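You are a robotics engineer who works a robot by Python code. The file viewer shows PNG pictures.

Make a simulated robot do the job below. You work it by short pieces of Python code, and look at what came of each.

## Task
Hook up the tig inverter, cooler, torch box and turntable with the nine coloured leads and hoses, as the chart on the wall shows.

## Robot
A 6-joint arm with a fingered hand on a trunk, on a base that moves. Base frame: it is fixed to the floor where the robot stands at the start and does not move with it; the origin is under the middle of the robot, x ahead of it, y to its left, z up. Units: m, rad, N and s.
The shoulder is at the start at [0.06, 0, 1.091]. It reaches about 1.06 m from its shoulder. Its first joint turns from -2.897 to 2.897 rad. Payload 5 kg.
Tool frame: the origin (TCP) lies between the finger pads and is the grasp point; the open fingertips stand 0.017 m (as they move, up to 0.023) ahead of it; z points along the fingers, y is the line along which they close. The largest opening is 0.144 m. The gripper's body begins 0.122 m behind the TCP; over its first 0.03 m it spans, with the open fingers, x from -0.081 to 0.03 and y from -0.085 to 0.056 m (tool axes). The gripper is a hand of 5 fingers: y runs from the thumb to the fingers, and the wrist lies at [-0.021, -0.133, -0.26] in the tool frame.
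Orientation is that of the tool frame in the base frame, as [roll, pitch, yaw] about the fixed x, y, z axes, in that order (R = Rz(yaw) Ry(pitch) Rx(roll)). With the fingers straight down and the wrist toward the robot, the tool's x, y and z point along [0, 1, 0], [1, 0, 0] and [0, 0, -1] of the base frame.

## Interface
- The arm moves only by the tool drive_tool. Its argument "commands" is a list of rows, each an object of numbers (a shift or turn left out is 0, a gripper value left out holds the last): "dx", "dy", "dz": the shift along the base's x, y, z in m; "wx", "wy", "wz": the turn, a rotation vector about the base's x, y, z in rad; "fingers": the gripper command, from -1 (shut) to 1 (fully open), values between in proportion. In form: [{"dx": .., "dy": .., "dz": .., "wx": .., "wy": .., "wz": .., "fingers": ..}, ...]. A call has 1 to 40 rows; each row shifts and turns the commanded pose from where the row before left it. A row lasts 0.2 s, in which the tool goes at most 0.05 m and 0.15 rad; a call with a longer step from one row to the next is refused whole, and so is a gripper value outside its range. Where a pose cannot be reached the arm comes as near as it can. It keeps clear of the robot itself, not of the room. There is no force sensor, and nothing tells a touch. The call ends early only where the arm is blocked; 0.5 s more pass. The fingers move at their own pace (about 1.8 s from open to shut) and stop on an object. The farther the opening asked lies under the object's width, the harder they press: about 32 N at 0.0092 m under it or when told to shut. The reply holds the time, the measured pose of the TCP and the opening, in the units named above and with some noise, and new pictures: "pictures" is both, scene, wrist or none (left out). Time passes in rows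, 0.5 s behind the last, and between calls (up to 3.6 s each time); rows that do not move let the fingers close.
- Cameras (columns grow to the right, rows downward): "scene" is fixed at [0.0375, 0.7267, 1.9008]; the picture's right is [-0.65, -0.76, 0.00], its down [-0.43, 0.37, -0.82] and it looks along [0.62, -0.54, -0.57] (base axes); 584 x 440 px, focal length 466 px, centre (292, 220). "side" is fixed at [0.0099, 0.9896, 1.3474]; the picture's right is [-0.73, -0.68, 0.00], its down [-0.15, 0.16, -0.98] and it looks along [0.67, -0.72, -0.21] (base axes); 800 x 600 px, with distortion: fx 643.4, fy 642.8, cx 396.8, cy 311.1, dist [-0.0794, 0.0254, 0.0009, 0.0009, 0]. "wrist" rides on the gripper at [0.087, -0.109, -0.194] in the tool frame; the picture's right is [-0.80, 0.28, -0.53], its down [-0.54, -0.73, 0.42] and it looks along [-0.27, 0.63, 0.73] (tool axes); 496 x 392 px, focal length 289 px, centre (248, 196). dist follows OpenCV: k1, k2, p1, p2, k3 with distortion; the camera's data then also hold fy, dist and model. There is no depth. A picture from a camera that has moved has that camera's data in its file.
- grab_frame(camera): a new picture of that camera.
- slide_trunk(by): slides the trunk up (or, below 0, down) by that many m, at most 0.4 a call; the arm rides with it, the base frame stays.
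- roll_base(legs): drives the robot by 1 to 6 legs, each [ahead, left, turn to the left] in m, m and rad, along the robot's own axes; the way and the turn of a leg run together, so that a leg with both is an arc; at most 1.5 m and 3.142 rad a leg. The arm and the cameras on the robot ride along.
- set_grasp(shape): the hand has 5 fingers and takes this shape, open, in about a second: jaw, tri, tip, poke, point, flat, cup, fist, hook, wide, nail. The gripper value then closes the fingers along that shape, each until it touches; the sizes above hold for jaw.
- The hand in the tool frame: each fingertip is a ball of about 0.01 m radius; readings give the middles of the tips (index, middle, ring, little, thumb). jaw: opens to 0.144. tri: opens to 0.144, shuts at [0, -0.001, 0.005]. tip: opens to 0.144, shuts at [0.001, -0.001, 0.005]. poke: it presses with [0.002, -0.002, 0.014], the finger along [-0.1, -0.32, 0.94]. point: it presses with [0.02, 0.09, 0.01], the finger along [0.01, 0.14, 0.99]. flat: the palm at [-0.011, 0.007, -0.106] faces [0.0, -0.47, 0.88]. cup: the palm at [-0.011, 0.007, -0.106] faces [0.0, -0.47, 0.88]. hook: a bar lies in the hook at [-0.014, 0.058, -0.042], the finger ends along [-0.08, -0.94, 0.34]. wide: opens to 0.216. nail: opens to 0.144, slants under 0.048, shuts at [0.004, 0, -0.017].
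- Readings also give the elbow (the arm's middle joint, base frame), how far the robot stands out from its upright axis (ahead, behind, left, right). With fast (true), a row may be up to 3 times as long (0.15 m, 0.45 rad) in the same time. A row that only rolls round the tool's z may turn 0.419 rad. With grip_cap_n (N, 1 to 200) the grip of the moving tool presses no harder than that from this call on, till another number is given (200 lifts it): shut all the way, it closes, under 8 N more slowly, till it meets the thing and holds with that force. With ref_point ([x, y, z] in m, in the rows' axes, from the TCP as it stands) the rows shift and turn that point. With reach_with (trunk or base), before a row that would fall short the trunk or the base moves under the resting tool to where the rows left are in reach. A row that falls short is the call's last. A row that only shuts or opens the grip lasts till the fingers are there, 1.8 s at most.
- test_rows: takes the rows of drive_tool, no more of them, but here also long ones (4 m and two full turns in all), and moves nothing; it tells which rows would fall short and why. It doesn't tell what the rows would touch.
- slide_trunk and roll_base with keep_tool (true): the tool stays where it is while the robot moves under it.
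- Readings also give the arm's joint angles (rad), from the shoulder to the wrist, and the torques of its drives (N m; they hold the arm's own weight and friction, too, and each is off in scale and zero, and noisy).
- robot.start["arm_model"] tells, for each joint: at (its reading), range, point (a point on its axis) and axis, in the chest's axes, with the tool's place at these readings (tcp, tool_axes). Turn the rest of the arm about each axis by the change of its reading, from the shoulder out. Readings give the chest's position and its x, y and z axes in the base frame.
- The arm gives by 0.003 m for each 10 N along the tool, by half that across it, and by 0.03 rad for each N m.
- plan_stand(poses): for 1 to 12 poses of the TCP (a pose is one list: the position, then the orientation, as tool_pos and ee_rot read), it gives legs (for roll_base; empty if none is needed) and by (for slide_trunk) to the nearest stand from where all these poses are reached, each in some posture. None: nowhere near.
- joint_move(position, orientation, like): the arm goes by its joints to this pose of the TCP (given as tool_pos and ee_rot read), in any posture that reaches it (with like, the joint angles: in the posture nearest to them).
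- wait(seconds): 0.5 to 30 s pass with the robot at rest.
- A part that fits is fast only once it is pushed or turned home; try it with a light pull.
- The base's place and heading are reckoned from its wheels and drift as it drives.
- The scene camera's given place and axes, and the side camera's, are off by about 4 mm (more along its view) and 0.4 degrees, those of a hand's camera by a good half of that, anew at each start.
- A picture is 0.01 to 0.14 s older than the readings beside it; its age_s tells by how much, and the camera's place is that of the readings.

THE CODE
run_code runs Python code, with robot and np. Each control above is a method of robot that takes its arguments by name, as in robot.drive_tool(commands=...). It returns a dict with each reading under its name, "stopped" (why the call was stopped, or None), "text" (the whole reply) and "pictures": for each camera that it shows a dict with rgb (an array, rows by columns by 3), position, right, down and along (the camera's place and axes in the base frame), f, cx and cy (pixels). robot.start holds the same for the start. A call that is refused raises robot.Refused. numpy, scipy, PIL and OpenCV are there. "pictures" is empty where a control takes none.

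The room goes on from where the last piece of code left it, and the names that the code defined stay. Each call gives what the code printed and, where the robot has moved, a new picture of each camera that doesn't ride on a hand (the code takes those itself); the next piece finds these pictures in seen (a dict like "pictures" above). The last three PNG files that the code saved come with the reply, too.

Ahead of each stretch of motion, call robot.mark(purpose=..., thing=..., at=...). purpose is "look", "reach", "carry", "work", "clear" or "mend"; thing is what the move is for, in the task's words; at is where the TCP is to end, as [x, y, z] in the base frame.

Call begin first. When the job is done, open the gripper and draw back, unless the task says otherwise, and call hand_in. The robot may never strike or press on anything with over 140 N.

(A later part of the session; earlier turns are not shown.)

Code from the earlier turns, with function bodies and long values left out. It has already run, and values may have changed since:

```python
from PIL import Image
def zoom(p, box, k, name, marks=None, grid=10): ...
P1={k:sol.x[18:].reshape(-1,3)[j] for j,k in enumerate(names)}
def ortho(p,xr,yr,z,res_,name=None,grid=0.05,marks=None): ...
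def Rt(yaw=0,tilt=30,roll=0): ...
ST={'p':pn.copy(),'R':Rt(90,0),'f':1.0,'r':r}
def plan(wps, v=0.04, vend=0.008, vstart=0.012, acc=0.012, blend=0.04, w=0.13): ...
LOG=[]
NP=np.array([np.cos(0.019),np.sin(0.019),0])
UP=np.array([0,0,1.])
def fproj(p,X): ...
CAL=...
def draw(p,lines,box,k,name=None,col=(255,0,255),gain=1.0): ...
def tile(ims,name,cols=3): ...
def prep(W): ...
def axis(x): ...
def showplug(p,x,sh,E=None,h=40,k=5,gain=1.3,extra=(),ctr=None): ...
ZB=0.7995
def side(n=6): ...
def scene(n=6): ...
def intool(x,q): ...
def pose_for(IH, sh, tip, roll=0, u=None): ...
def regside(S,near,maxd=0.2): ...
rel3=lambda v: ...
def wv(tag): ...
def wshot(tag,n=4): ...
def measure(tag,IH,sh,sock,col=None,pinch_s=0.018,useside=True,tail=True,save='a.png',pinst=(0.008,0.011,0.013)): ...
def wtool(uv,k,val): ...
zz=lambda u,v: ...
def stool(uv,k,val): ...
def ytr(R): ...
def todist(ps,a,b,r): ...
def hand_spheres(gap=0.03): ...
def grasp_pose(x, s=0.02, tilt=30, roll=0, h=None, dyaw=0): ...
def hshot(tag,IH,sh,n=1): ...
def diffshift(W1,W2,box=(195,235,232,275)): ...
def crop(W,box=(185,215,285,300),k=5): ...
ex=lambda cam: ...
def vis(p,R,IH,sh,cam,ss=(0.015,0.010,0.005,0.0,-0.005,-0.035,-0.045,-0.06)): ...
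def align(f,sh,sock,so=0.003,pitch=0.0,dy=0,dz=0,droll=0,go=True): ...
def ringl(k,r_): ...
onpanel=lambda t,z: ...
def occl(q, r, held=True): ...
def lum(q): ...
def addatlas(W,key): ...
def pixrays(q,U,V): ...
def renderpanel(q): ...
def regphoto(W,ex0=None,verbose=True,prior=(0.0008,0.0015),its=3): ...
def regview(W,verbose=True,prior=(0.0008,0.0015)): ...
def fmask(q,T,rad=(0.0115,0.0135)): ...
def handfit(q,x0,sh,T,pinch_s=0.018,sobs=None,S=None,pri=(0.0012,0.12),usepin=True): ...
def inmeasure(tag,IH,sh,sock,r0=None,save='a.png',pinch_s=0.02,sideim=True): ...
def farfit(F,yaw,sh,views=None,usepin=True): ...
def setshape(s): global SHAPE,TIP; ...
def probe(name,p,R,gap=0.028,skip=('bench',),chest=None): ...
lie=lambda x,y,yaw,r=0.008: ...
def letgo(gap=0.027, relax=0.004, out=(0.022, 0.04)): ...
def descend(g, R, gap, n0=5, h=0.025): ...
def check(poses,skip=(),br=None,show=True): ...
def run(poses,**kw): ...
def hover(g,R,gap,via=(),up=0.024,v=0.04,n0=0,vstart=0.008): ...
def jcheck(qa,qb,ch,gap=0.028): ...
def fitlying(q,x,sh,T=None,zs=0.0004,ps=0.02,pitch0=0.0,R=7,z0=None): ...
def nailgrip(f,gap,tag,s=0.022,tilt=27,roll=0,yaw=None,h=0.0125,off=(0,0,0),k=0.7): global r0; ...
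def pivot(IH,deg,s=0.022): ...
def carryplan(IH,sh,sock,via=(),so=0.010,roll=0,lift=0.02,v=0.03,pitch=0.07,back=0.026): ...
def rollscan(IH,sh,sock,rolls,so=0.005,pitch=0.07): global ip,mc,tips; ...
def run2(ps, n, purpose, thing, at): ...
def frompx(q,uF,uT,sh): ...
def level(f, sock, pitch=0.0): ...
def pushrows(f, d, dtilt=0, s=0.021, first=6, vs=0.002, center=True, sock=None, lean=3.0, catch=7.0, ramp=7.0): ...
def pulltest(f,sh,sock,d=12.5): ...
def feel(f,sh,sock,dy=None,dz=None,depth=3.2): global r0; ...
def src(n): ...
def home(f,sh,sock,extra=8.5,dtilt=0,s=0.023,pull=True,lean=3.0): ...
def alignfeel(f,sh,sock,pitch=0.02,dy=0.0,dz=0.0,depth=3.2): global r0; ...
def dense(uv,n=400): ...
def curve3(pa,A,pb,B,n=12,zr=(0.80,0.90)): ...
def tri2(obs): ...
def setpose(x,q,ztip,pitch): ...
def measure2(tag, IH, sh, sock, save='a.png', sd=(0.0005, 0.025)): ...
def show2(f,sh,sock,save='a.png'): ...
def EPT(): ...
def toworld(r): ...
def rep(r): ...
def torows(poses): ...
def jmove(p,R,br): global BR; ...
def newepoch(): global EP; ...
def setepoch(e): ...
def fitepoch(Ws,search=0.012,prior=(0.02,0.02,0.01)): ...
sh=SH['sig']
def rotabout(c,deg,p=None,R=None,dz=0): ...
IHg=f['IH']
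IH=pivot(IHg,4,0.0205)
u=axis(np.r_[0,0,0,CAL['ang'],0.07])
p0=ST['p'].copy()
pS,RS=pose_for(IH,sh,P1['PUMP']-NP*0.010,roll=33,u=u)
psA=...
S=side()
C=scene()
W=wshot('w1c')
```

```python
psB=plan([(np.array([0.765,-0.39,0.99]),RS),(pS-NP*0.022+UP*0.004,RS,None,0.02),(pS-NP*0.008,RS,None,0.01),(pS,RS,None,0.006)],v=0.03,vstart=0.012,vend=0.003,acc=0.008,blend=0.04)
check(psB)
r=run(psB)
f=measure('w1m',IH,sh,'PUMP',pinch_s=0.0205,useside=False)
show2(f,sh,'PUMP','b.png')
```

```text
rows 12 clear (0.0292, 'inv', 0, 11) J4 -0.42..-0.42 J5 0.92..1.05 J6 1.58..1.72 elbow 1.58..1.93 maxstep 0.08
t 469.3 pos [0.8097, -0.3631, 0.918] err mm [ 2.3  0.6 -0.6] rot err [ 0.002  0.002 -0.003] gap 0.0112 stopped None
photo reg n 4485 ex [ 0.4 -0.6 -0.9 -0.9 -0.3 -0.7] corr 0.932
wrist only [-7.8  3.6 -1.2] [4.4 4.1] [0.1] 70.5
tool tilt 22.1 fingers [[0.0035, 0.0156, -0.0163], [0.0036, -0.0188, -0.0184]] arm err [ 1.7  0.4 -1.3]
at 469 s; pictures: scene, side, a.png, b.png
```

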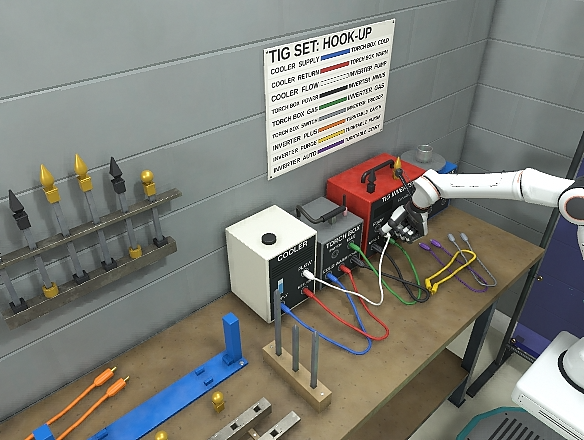

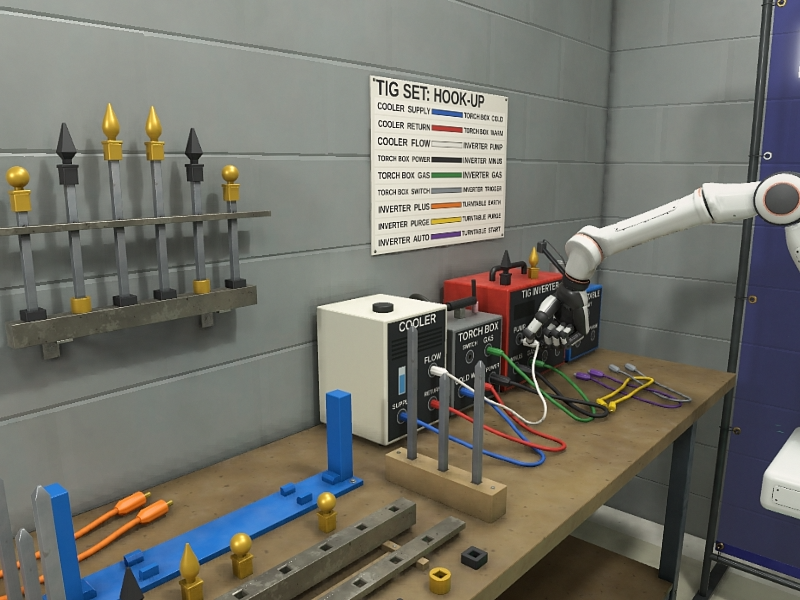

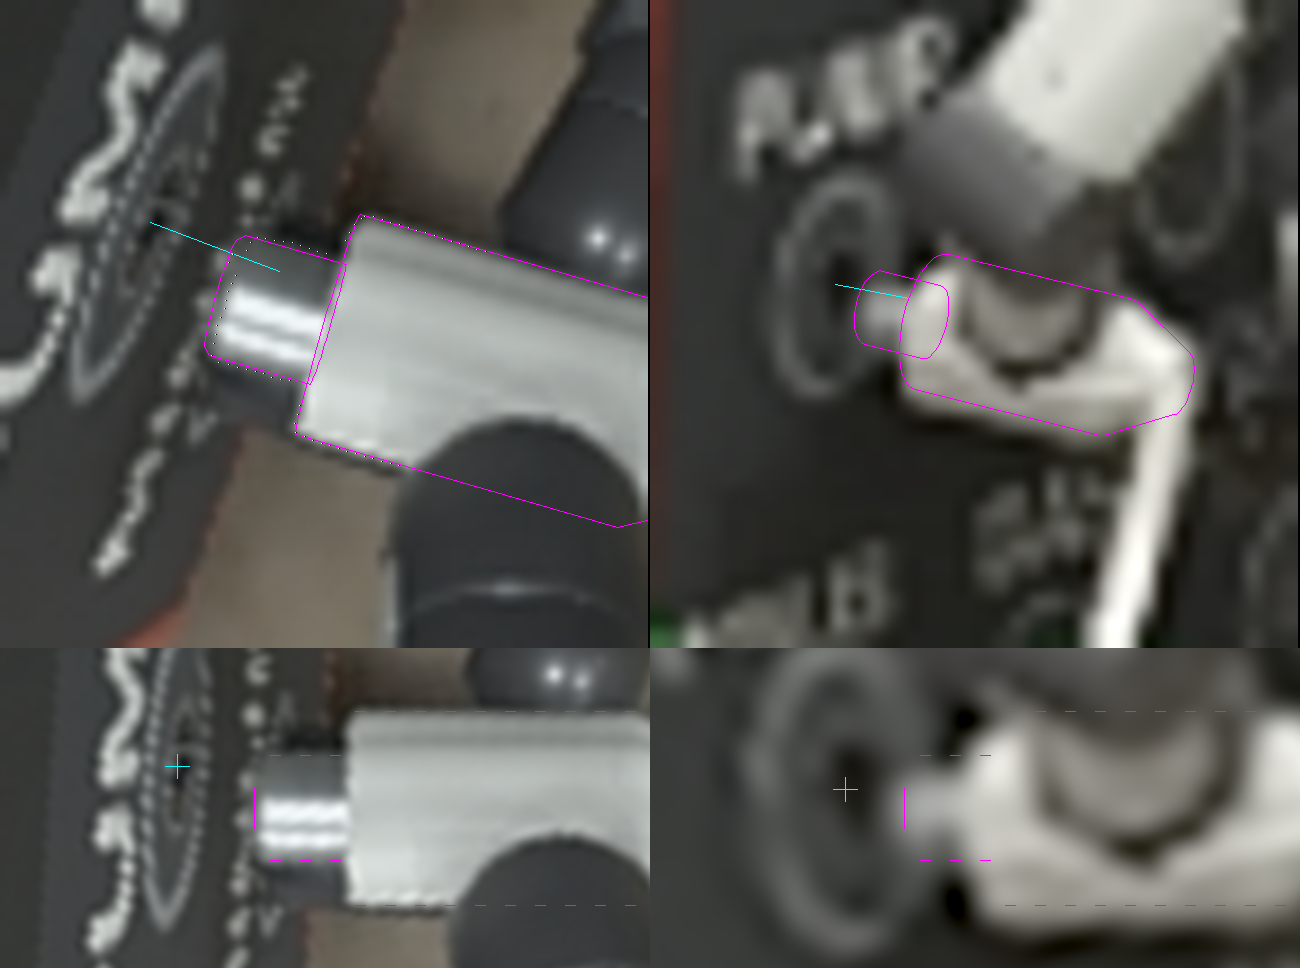

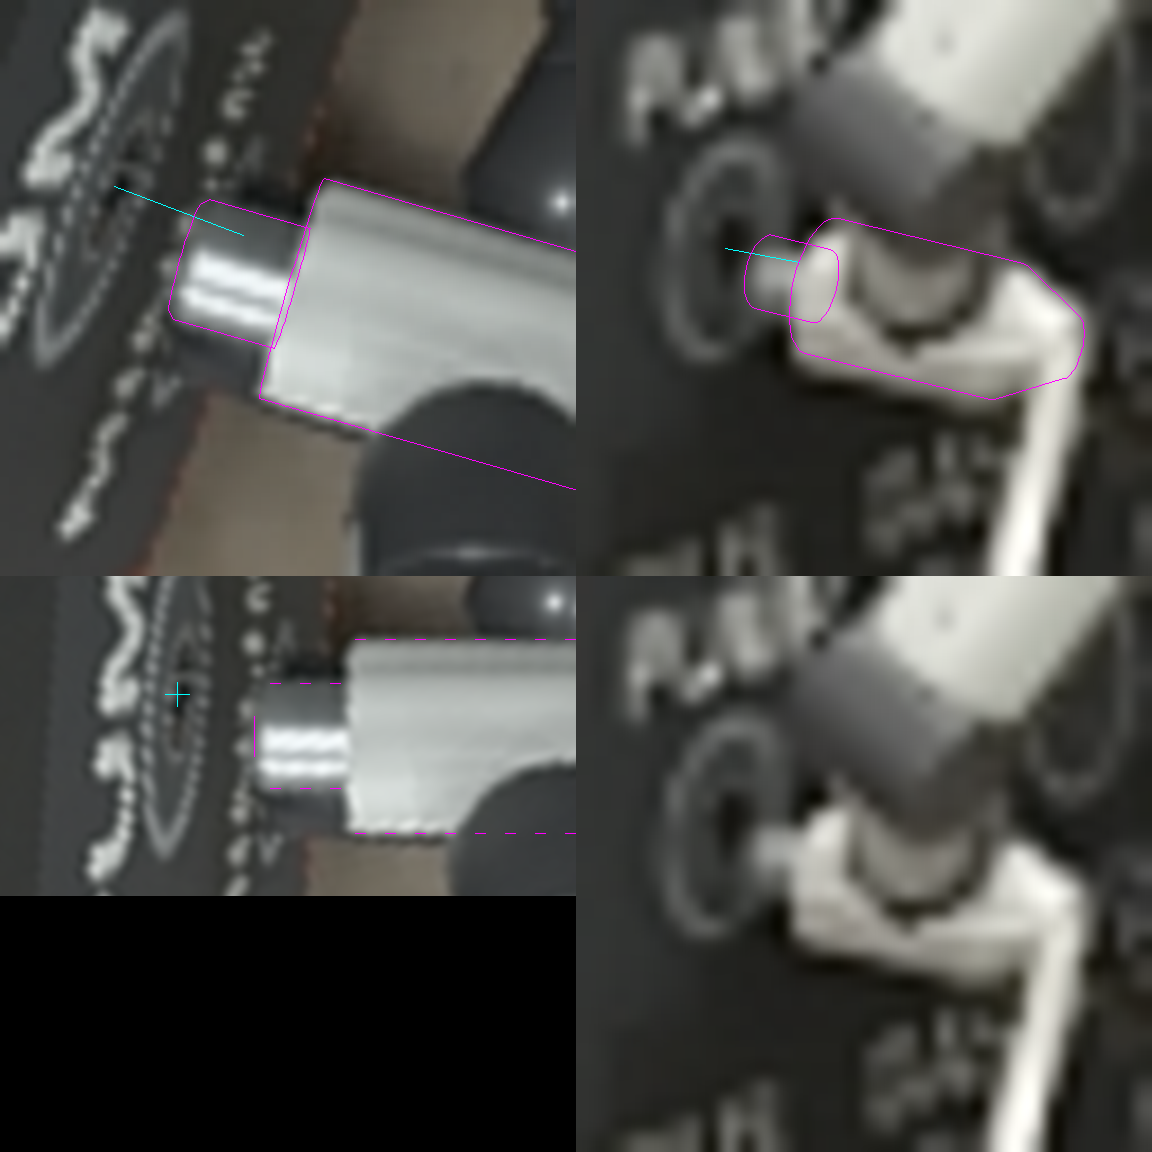

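```python
from scipy.ndimage import map_coordinates as mcoord
def lowedge(Sr,x,sh,ss=np.arange(0.004,0.027,0.002),gam=2.2,sgn=-1,ch=None,show=True):
    # offset (mm, up positive) of the seen lower edge from the model's, along the body
    u=axis(x);v=x[:3]-Sr['position'];v/=np.linalg.norm(v);n=np.cross(u,v);n/=np.linalg.norm(n);n*=np.sign(n[2])*sgn
    im=(Sr['f32']/255)**gam;im=im.mean(2) if ch is None else im@np.array(ch);ts=np.arange(-0.005,0.0071,0.0001);out=[]
    for s in ss:
        X=x[:3]-u*s+n*(sh['rb']+ts[:,None]);uv=fproj(Sr,X);pr=mcoord(im,[uv[:,1]-.5,uv[:,0]-.5],order=3,mode='nearest')
        g=-np.gradient(pr);g=np.clip(g,0,None)*(ts>-0.0035);i=g.argmax();m=np.abs(ts-ts[i])<0.002;w=g*m
        out.append(sgn*(w@ts)/w.sum()*1e3)
    out=np.array(out);k=np.polyfit(ss,out,1)
    if show:print(out.round(1),'at face %.1f mm, pitch corr %.1f deg, mean %.1f'%(k[1],np.degrees(-k[0]*1e-3),out.mean()))
    return out
Sr=f['S']
lowedge(Sr,f['x'],sh)
xF=np.r_[P1['FLOW'],CAL['ang'],0];SF,_=regside(side(10),P1['FLOW']);lowedge(SF,xF,sh);lowedge(SF,xF,sh,sgn=1)
Sr2,_=regside(side(10),P1['PUMP']);lowedge(Sr2,f['x'],sh)
tile([showplug(SF,xF,sh,None,h=16,k=18),showplug(Sr2,f['x'],sh,None,h=16,k=18)],'a.png')
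```

```text
[-0.9  2.7 -1.6 -0.9 -0.6 -0.7 -0.5 -0.5  2.6  2.9  3.  -0.3] at face -1.1 mm, pitch corr -5.9 deg, mean 0.4
[1.3 0.9 0.6 0.8 1.  0.7 0.3 0.4 0.7 0.8 1.3 1.9] at face 0.7 mm, pitch corr -1.0 deg, mean 0.9
[-0.9 -1.2 -1.  -0.9 -0.8 -0.7 -1.1 -1.2 -0.9 -0.8 -0.8 -0.5] at face -1.1 mm, pitch corr -0.8 deg, mean -0.9
[-0.9  2.7 -1.6 -0.9 -0.6 -0.7 -0.5 -0.5  2.6  2.9  3.  -0.3] at face -1.1 mm, pitch corr -5.9 deg, mean 0.4
at 469 s; pictures: a.png
```

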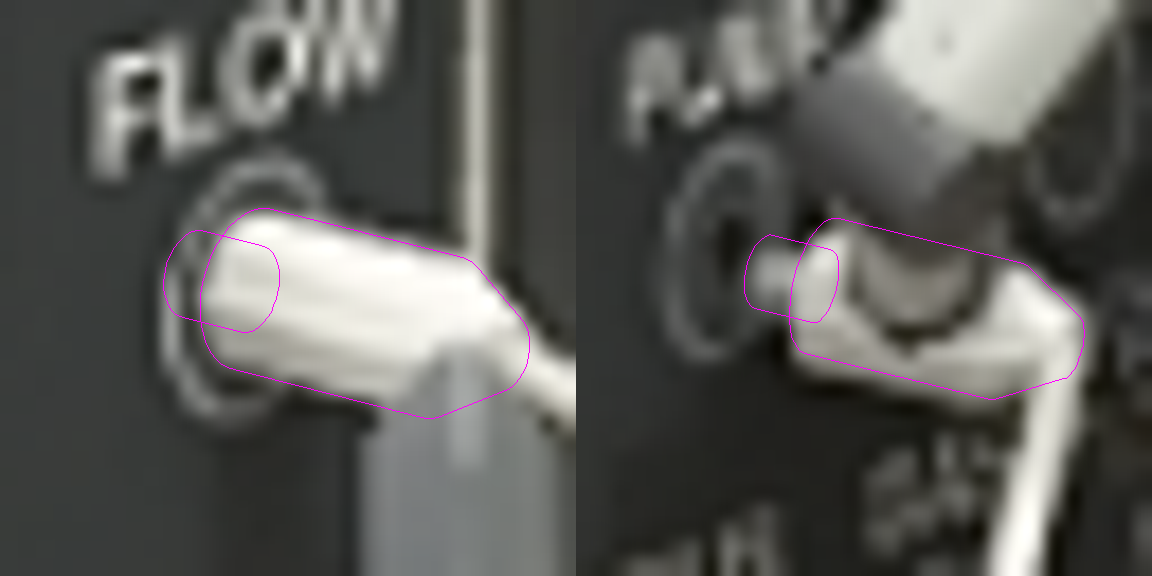

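```python
def lowedge(Sr,x,sh,ss=np.arange(0.004,0.027,0.002),gam=1.0,sgn=-1,ch=None,show=True):
    u=axis(x);v=x[:3]-Sr['position'];v/=np.linalg.norm(v);n=np.cross(u,v);n/=np.linalg.norm(n);n*=np.sign(n[2])*sgn
    im=(Sr['f32']/255)**gam;im=im.mean(2) if ch is None else im@np.array(ch);ts=np.arange(-0.006,0.0081,0.0001);out=[]
    for s in ss:
        X=x[:3]-u*s+n*(sh['rb']+ts[:,None]);uv=fproj(Sr,X);pr=mcoord(im,[uv[:,1]-.5,uv[:,0]-.5],order=3,mode='nearest')
        g=np.clip(-np.gradient(pr),0,None);pk=[i for i in range(1,len(g)-1) if g[i]>=g[i-1] and g[i]>g[i+1] and g[i]>0.55*g.max()] or [g.argmax()]
        i=pk[-1];m=np.abs(ts-ts[i])<0.002;w=g*m
        out.append(sgn*(w@ts)/w.sum()*1e3)
    out=np.array(out);k=np.polyfit(ss,out,1)
    if show:print(out.round(1),'at face %.1f mm, pitch corr %.1f deg, mean %.1f'%(k[1],np.degrees(-k[0]*1e-3),out.mean()))
    return out
lowedge(SF,xF,sh,ss=np.arange(0.004,0.02,0.002));lowedge(SF,xF,sh,sgn=1);lowedge(Sr2,f['x'],sh)
x2=setpose(f['x'],f['q'],P1['PUMP'][2]-0.0033,np.radians(2.0));lowedge(Sr2,x2,sh)
f2=dict(f);f2['x']=x2;f2['tip']=x2[:3]+axis(x2)*sh['lp'];f2['IH']=intool(x2,f['q']);f2['S']=Sr2;print(rel3(f2['tip']-P1['PUMP']),np.degrees(x2[3:]-[CAL['ang'],0]),f2['IH'],IH)
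show2(f2,sh,'PUMP','a.png')
```

```text
[0.8 0.4 0.4 0.7 0.6 0.1 0.2 0.4] at face 0.8 mm, pitch corr 1.8 deg, mean 0.5
[-0.5 -0.5 -0.5 -0.5 -0.5 -0.2 -0.2 -0.3 -0.2 -0.4 -0.3 -0.1] at face -0.6 mm, pitch corr -0.9 deg, mean -0.4
[-2.  -1.9 -1.7 -1.3 -1.  -1.1 -1.2 -1.5 -1.5 -1.3 -1.2 -0.9] at face -1.8 mm, pitch corr -1.7 deg, mean -1.4
[-0.4 -0.4 -0.2  0.2  0.3  0.  -0.1 -0.4 -0.4 -0.4 -0.4 -0.1] at face -0.1 mm, pitch corr 0.4 deg, mean -0.2
[-7.6  3.8 -3.3] [4.5011 1.9957] (array([ 0.0222, -0.002 , -0.0048]), array([ 0.9002, -0.0451,  0.4332])) (array([ 0.0226, -0.0007, -0.0077]), array([0.9297, 0.0051, 0.3684]))
at 469 s; pictures: a.png
```

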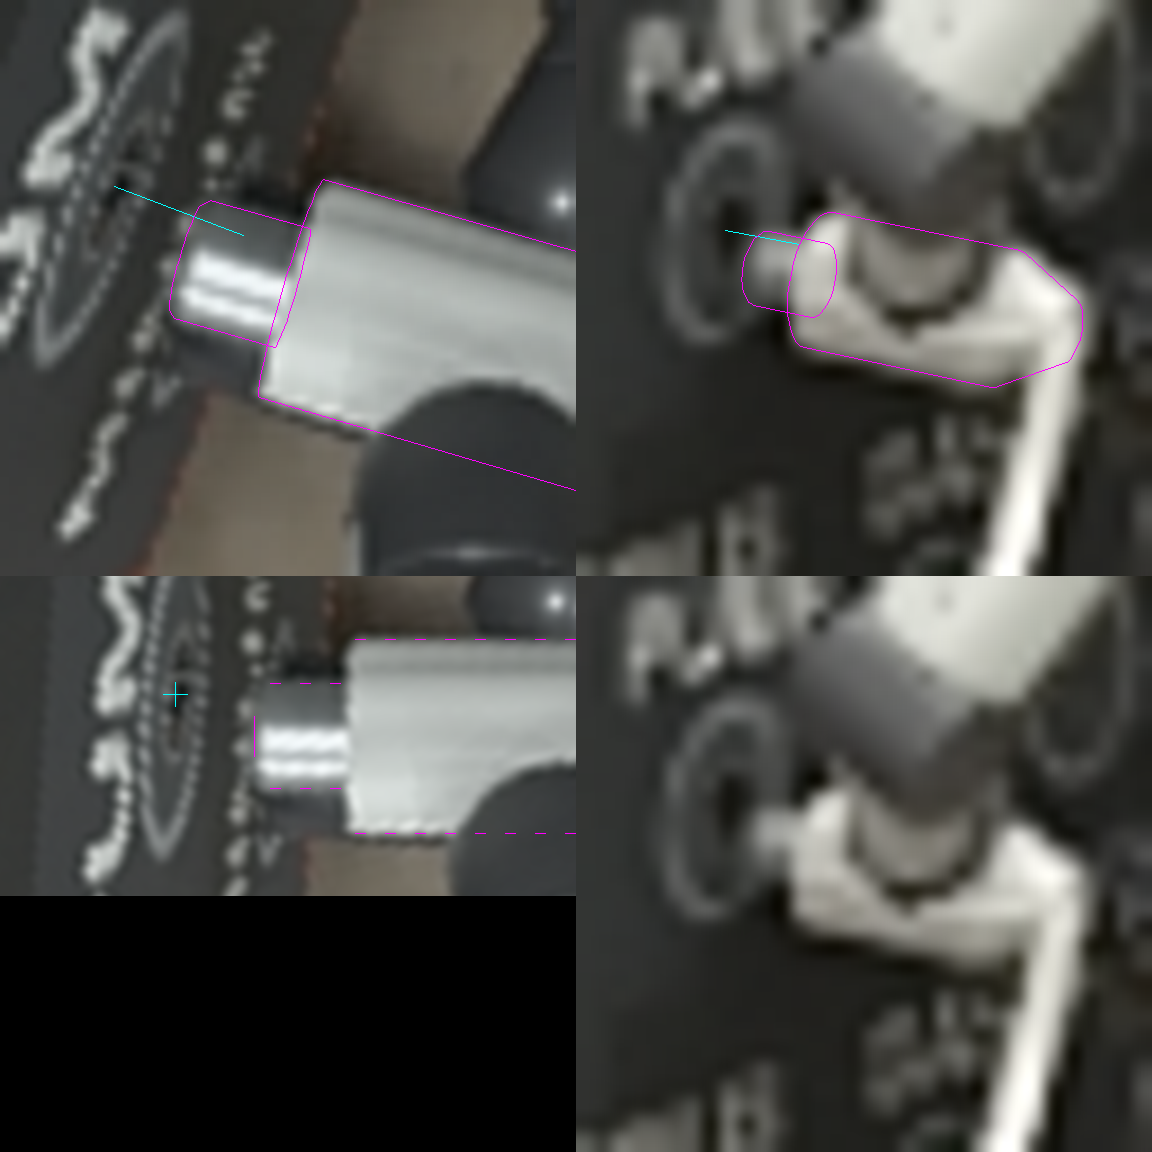

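```python
x2=setpose(f['x'],f['q'],P1['PUMP'][2]-0.0036,np.radians(2.0));f2['x']=x2;f2['tip']=x2[:3]+axis(x2)*sh['lp'];f2['IH']=intool(x2,f['q'])
r=align(f2,sh,'PUMP',so=0.003,pitch=0.02)
f=measure2('w1m2',f2['IH'],sh,'PUMP');lowedge(f['S'],f['x'],sh)
```

```text
rows 6 clear (0.0095, 'inv', 8, 5) J4 -0.48..-0.44 J5 0.96..1.03 J6 1.73..1.79 elbow 1.47..1.57 maxstep 0.07
t 471.4 pos [0.8112, -0.3632, 0.9218] err mm [-1.   1.9 -0.8] rot err [-0.001  0.001 -0.   ] gap 0.0111 stopped None
photo reg n 3576 ex [-0.2 -1.5 -0.8 -1.  -0.3 -1.7] corr 0.902
tip [-4.7  0.7  0. ] [0.6 0.8] if no slip [-4.3  0.3  0.2] [0.09] arm err [ 0.4  0.5 -1.1]
[1.1 0.5 0.6 0.9 1.  1.2 0.7 0.  0.  0.1 0.5 0.9] at face 1.0 mm, pitch corr 1.3 deg, mean 0.6
at 471 s; pictures: scene, side, a.png
```

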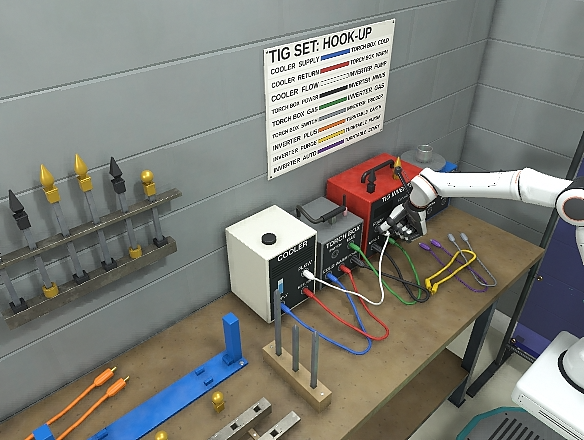

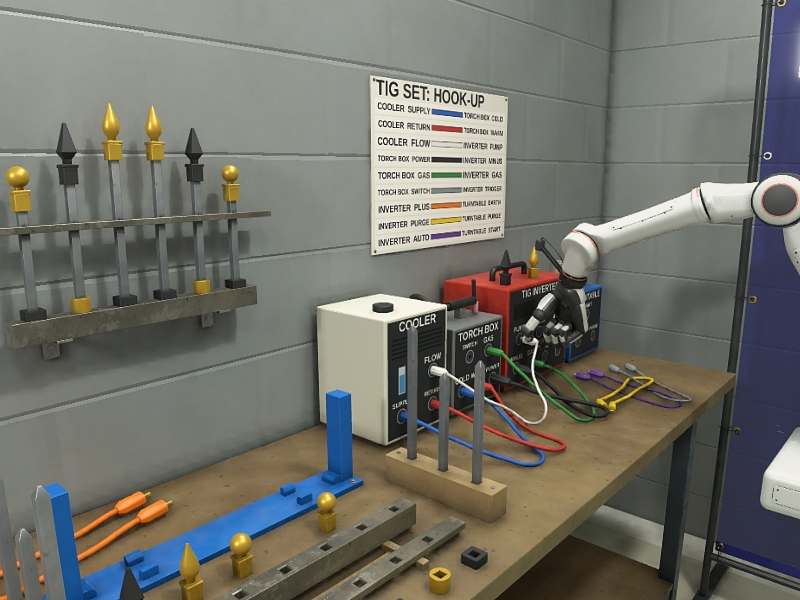

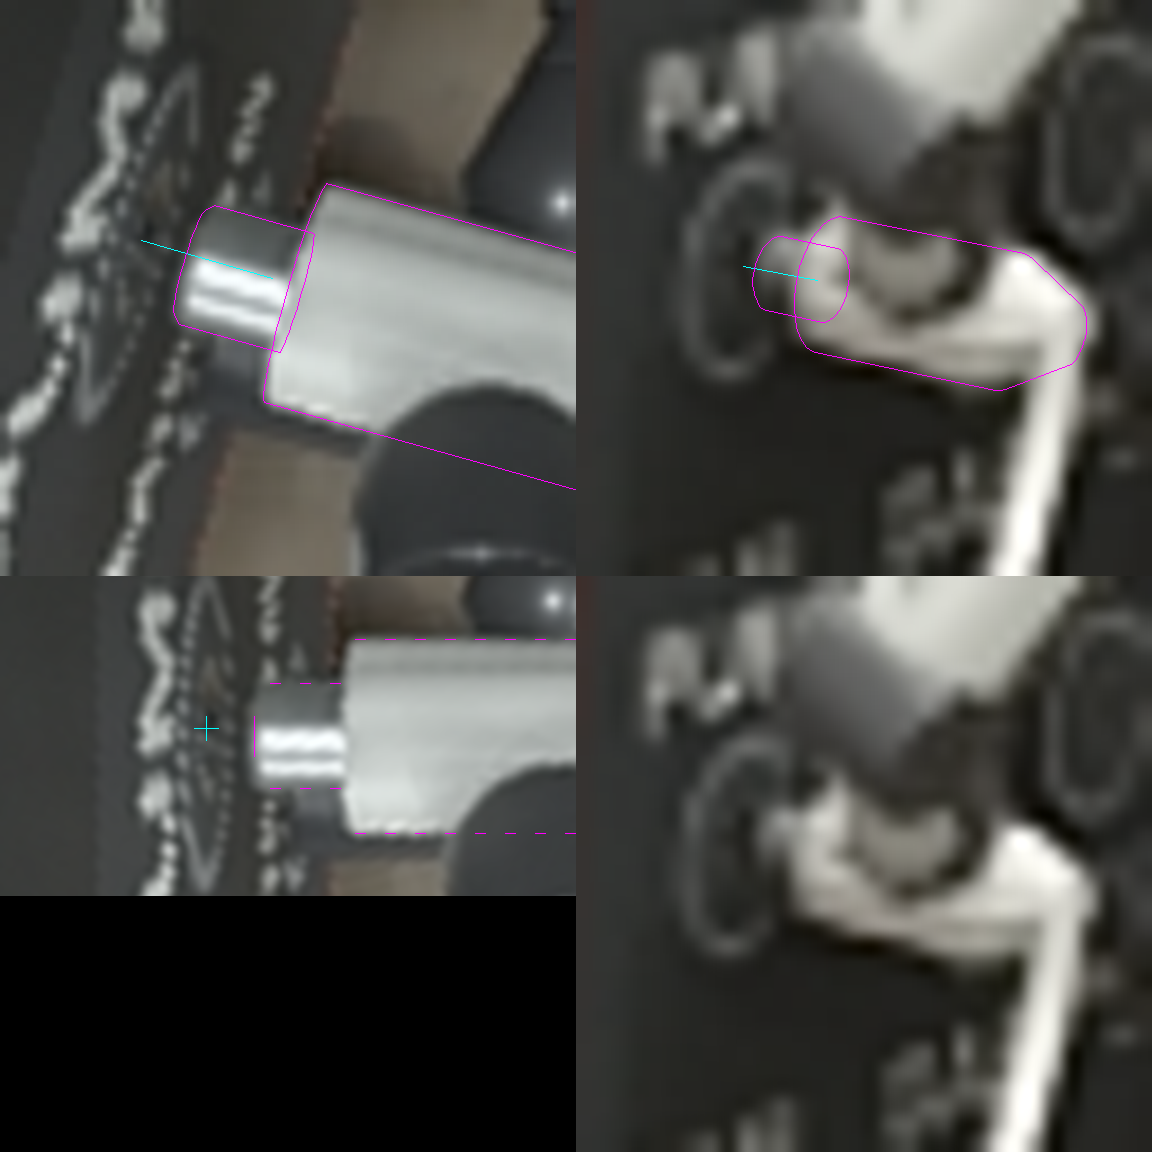

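```python
robot.mark(purpose='work',thing='white lead plug into INVERTER PUMP',at=[round(float(v),3) for v in ST['p']+NP*0.0145])
f=feel(f,sh,'PUMP',dy=-0.7,dz=-0.4);lowedge(f['S'],f['x'],sh)
```

```text
t 473.1 pos [0.8193, -0.3669, 0.9223] err mm [-0.8 -1.2  0.1] rot err [-0.     0.001 -0.001] gap 0.0111 stopped None
photo reg n 2454 ex [-2.   0.5  0.4  0.3  1.3 -0.2] corr 0.874
face-socket [-7.8 -0.5  1.7] tip [1.8 0.  1.5] face if no slip [-7.  -1.2  0.9] [ 3.  -1.4] [0.13]
fingers [[0.005, 0.0155, -0.0157], [0.0027, -0.0185, -0.0178]] arm err [-0.2 -0.5  0.3] force [-2.9  0.  -1.3]
[-1.1 -0.9 -0.7 -1.8 -2.2 -2.1 -1.9 -1.7 -1.6 -1.5 -2.6 -2.7] at face -0.8 mm, pitch corr 3.6 deg, mean -1.7
at 473 s; pictures: scene, side, a.png
```

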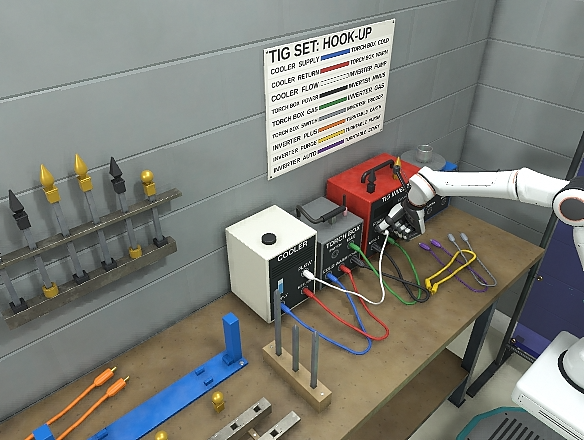

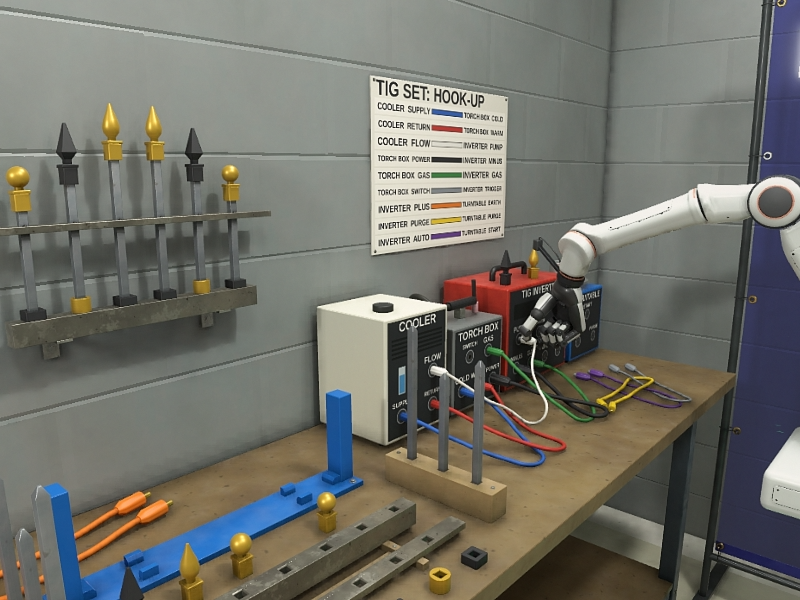

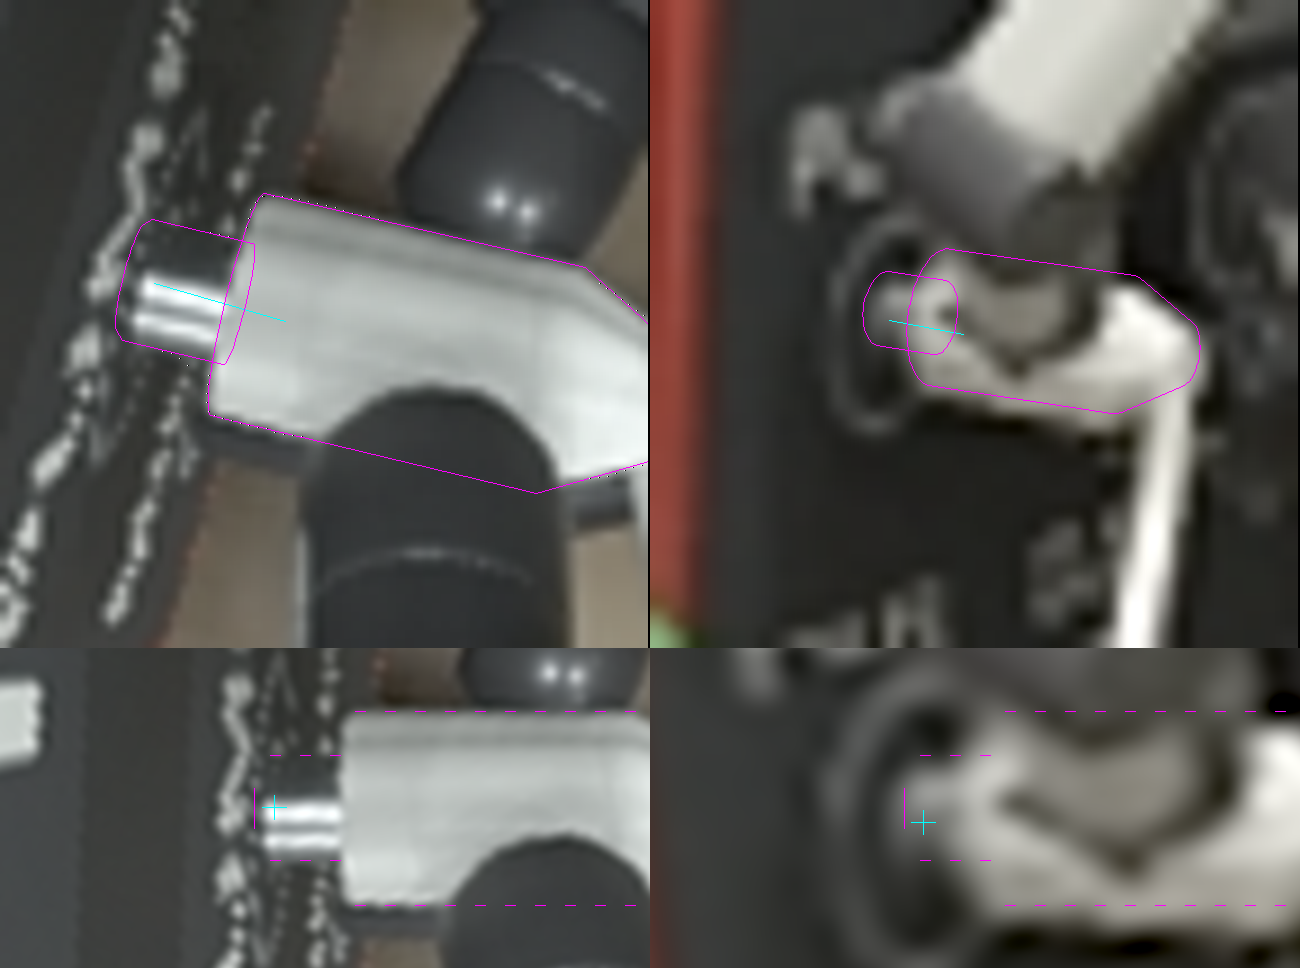

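```python
for W_ in LOG:
    if any(k in W_['tag'] for k in('FLOW','PUMP','w2m','w1m')):
        print(W_['tag'],np.array(W_['r']['fingertips'])[[0,4]].tolist(),np.array(W_['r']['tool_pos']),W_['cmd'][0].round(4),ytr(W_['cmd'][1]))
W1=[W_ for W_ in LOG if W_['tag']=='t1_FLOW'][-1];W2=[W_ for W_ in LOG if W_['tag']=='t1_PUMP'][-1]
tile([draw(W_,[],(190,215,290,285),7,gain=1.6) for W_ in(W1,W2)],'a.png')
```

```text
so_FLOW [[0.0037, 0.0204, -0.0167], [0.0042, -0.0121, -0.0178]] [ 0.803  -0.0109  0.9245] [ 0.8024 -0.0102  0.9234] [-1.6 22.1 41.8]
al_FLOW [[0.0037, 0.0204, -0.0167], [0.0042, -0.0121, -0.0178]] [ 0.8099 -0.0073  0.9235] [ 0.8086 -0.0076  0.9253] [-1.8 24.4 41.8]
t1_FLOW [[0.0037, 0.0204, -0.0167], [0.0033, -0.0121, -0.0193]] [ 0.8176 -0.0064  0.9256] [ 0.816  -0.0067  0.9266] [-1.8 24.4 41.8]
t2_FLOW [[0.0044, 0.0206, -0.0184], [0.0013, -0.0121, -0.0199]] [ 0.8246 -0.0073  0.9271] [ 0.8301 -0.0052  0.9281] [-1.8 24.4 41.8]
pull_FLOW [[0.0051, 0.0197, -0.0171], [0.0041, -0.0126, -0.0185]] [ 0.8228 -0.0082  0.9267] [ 0.8206 -0.0068  0.9265] [-1.8 24.4 41.8]
after_FLOW [[0.0029, 0.0247, -0.0153], [0.0036, -0.0271, -0.0179]] [ 0.6603 -0.0301  0.9856] [ 0.66  -0.03   0.985] [22. 24. 22.]
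w1m [[0.0035, 0.0156, -0.0163], [0.0036, -0.0188, -0.0184]] [ 0.8097 -0.3631  0.918 ] [ 0.8074 -0.3637  0.9186] [ 3.7 26.6 32.7]
w1m2 [[0.0035, 0.0156, -0.0163], [0.0034, -0.0184, -0.0176]] [ 0.8112 -0.3632  0.9218] [ 0.8122 -0.3651  0.9226] [-1.3 25.6 32.8]
t1_PUMP [[0.005, 0.0155, -0.0157], [0.0027, -0.0185, -0.0178]] [ 0.8193 -0.3669  0.9223] [ 0.8201 -0.3657  0.9222] [-1.3 25.6 32.8]
at 473 s; pictures: a.png
```

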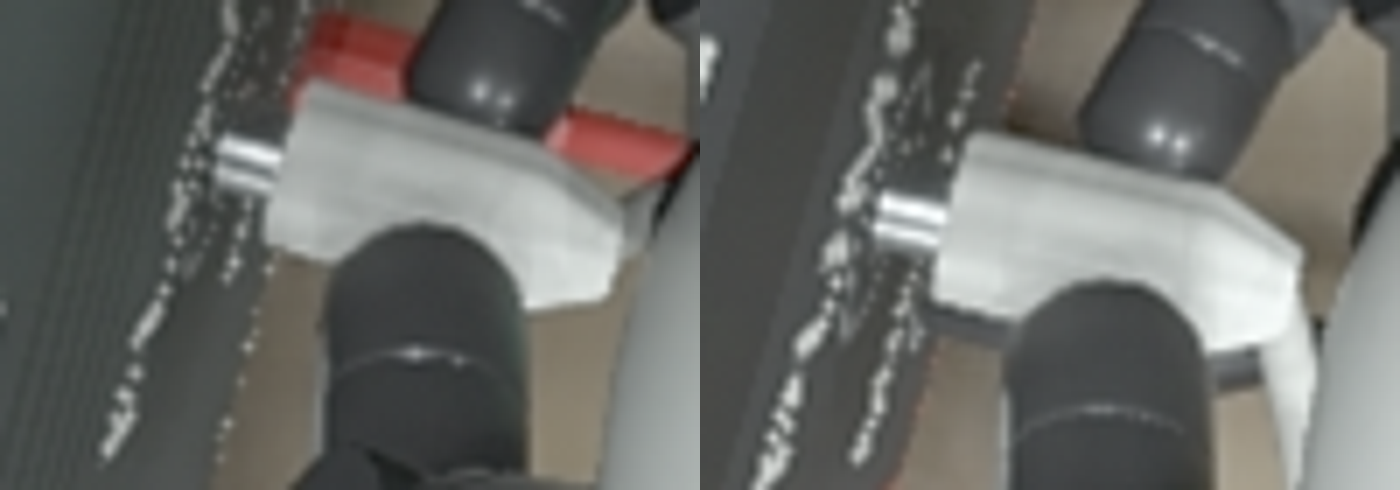

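```python
f=home(level(f,'PUMP',0.03),sh,'PUMP',s=0.0205,extra=7,lean=2)
```

```text
push [14.6  2.8  2.1]
t 474.9 pos [0.8293, -0.3642, 0.922] err mm [-5.4 -1.5 -2.3] rot err [ 0.002  0.005 -0.005] gap 0.0117 stopped None
photo reg n 1105 ex [ 0.1 -0.3  0.2 -0.8  0.6  0.1] corr 0.778
face-socket [-0.4  0.2  1.3] tip [9.2 0.6 1.1] face if no slip [1.4 1.1 0.4] [ 2.4 -1. ] [0.14]
fingers [[0.0039, 0.0147, -0.0167], [0.0018, -0.0167, -0.0193]] arm err [-5.8 -1.7 -1.2] force [-16.2  -2.9  -4. ]
t 475.8 pos [0.8264, -0.3651, 0.9231] err mm [ 1.1 -0.5  0.2] rot err [-0.002  0.001 -0.002] gap 0.0112 stopped None
photo reg n 1416 ex [-0.1 -0.7 -1.   0.1  1.4 -1.5] corr 0.793
face-socket [-0.   0.9  2. ] tip [9.6 1.3 1.7] face if no slip [-1.5  0.8  1.4] [ 2.5 -2.3] [0.2]
fingers [[0.0036, 0.0141, -0.0164], [0.0032, -0.018, -0.0186]] arm err [2.5 0.4 0.2] force [ 4.5  0.9 -3.7]
at 476 s; pictures: scene, side, b.png, a.png
```

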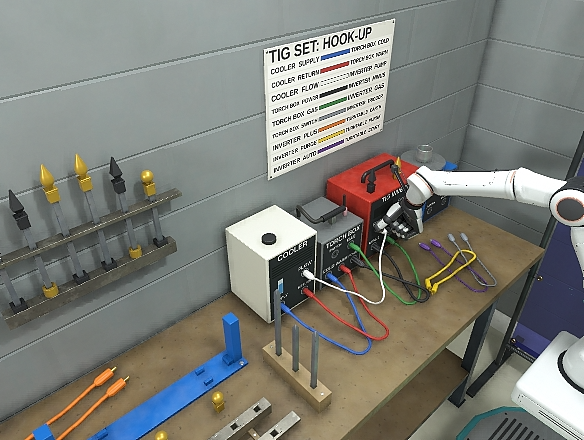

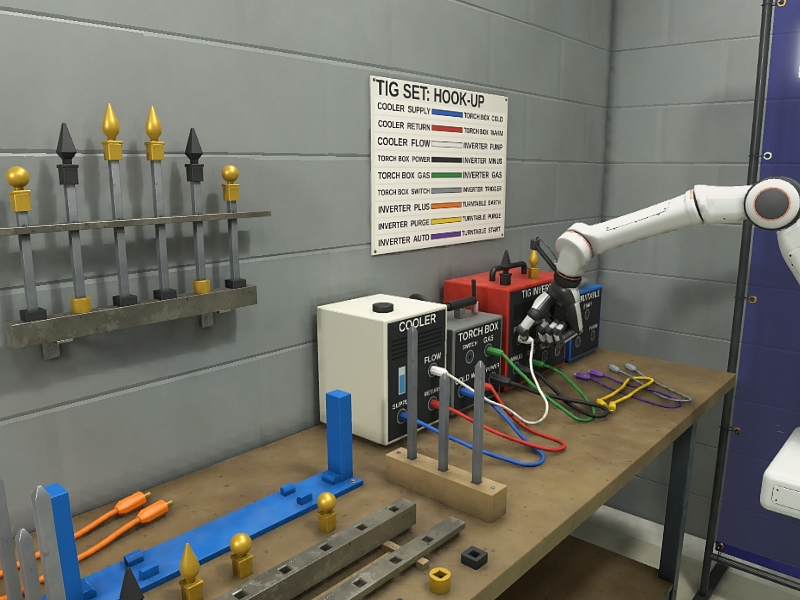

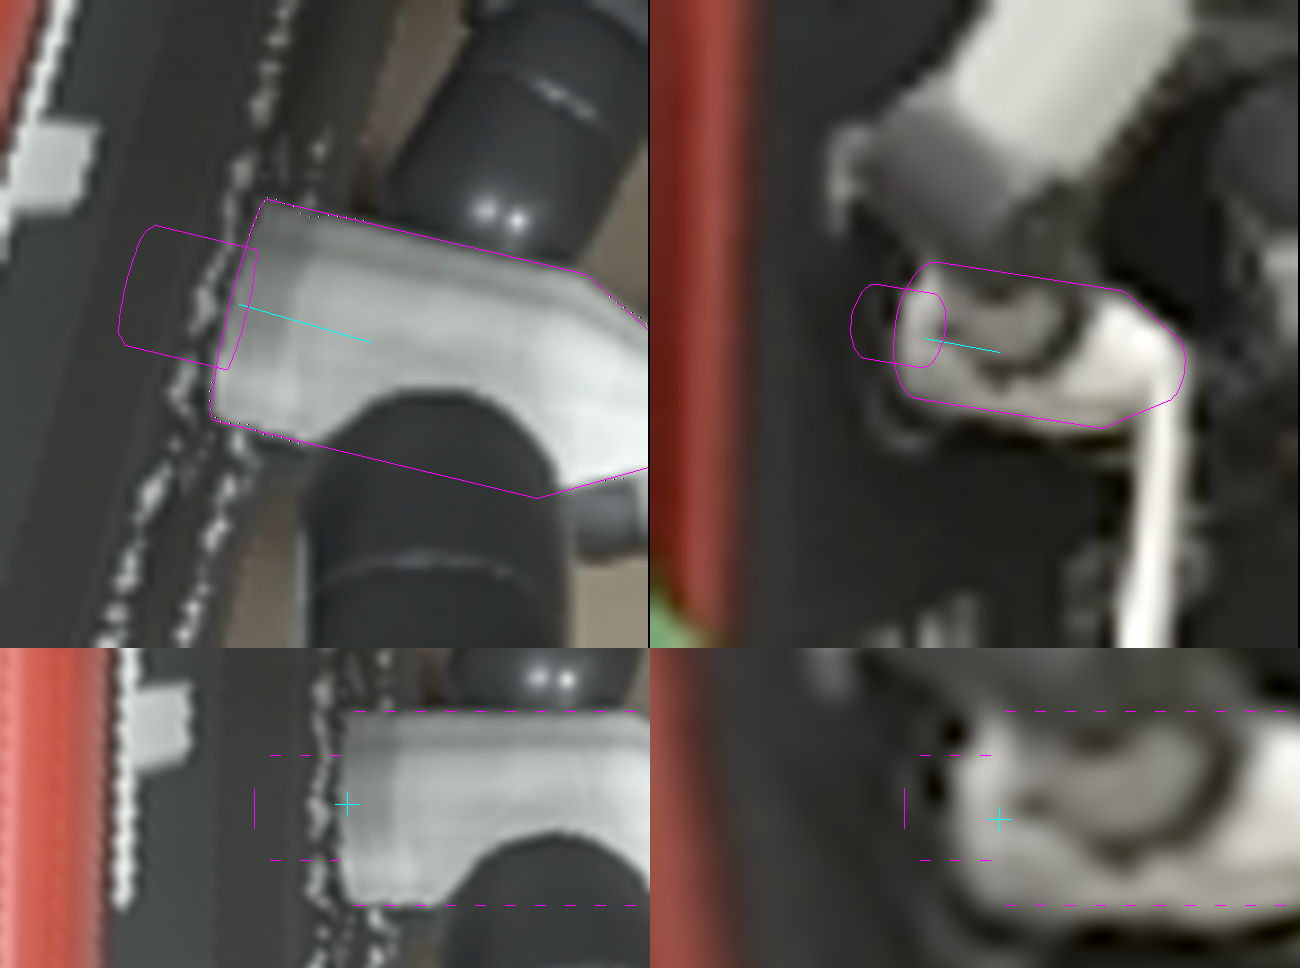

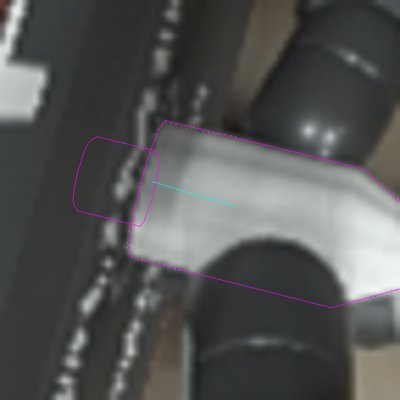

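```python
Wc=[W_ for W_ in LOG if W_['tag']=='w1c'][-1];prep(Wc);qc=regview(Wc)
S=side(10);C=scene(10)
ortho(qc,(0.42,0.88),(-0.9,-0.28),ZB+0.005,0.0006,'a.png',grid=0.05)
ortho(C,(0.42,0.88),(-0.9,-0.28),ZB+0.005,0.0006,'b.png',grid=0.05)
zoom(S,(565,350,705,430),8,'c.png',grid=0)
print([ (i,W_['tag']) for i,W_ in enumerate(LOG)][-60:])
```

```text
reg ['POWER', 'MINUS', 'IGAS', 'IPURGE', 'PLUS', 'TGAS', 'PUMP', 'TRIGGER', 'AUTO'] ex [-0.1  0.5 -1.1 -0.6 -1.2 -0.5] px 0.07
[(116, 'pull_WARM'), (117, 'after_WARM'), (118, 'hov_k2'), (119, 'grip_k2'), (120, 'so_POWER'), (121, 't1_POWER'), (122, 't2_POWER'), (123, 't3_POWER'), (124, 't4_POWER'), (125, 'pull_POWER'), (126, 'hov_gc'), (127, 'grip_gc'), (128, 'dangle_g'), (129, 'laid_g'), (130, 'pre_g1c'), (131, 'hov_g1c'), (132, 'slid_g1'), (133, 'turn_g1'), (134, 'grip_g1c'), (135, 'so_TGAS'), (136, 'al_TGAS'), (137, 't1_TGAS'), (138, 't2_TGAS'), (139, 'pull_TGAS'), (140, 'hov_w2c'), (141, 'grip_wc'), (142, 'grip_wc2'), (143, 'peel_w'), (144, 'peel_w2'), (145, 'raise_w'), (146, 'raise_w2'), (147, 'lower_w'), (148, 'hov_w2d'), (149, 'grip_wd'), (150, 'pull_wd'), (151, 'laid_w'), (152, 'laid_w2'), (153, 'hov_w2e'), (154, 'hov_w2f'), (155, 'grip_w2e'), (156, 'slid_w2'), (157, 'grip_w2f'), (158, 'so_FLOW'), (159, 'al_FLOW'), (160, 't1_FLOW'), (161, 't2_FLOW'), (162, 'pull_FLOW'), (163, 'after_FLOW'), (164, 'base2'), (165, 'w1pre'), (166, 'w1h'), (167, 'w1g'), (168, 'w1g2'), (169, 'w1g3'), (170, 'w1c'), (171, 'w1m'), (172, 'w1m2'), (173, 't1_PUMP'), (174, 't2_PUMP'), (175, 'pull_PUMP')]
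at 476 s; pictures: a.png, b.png, c.png
```

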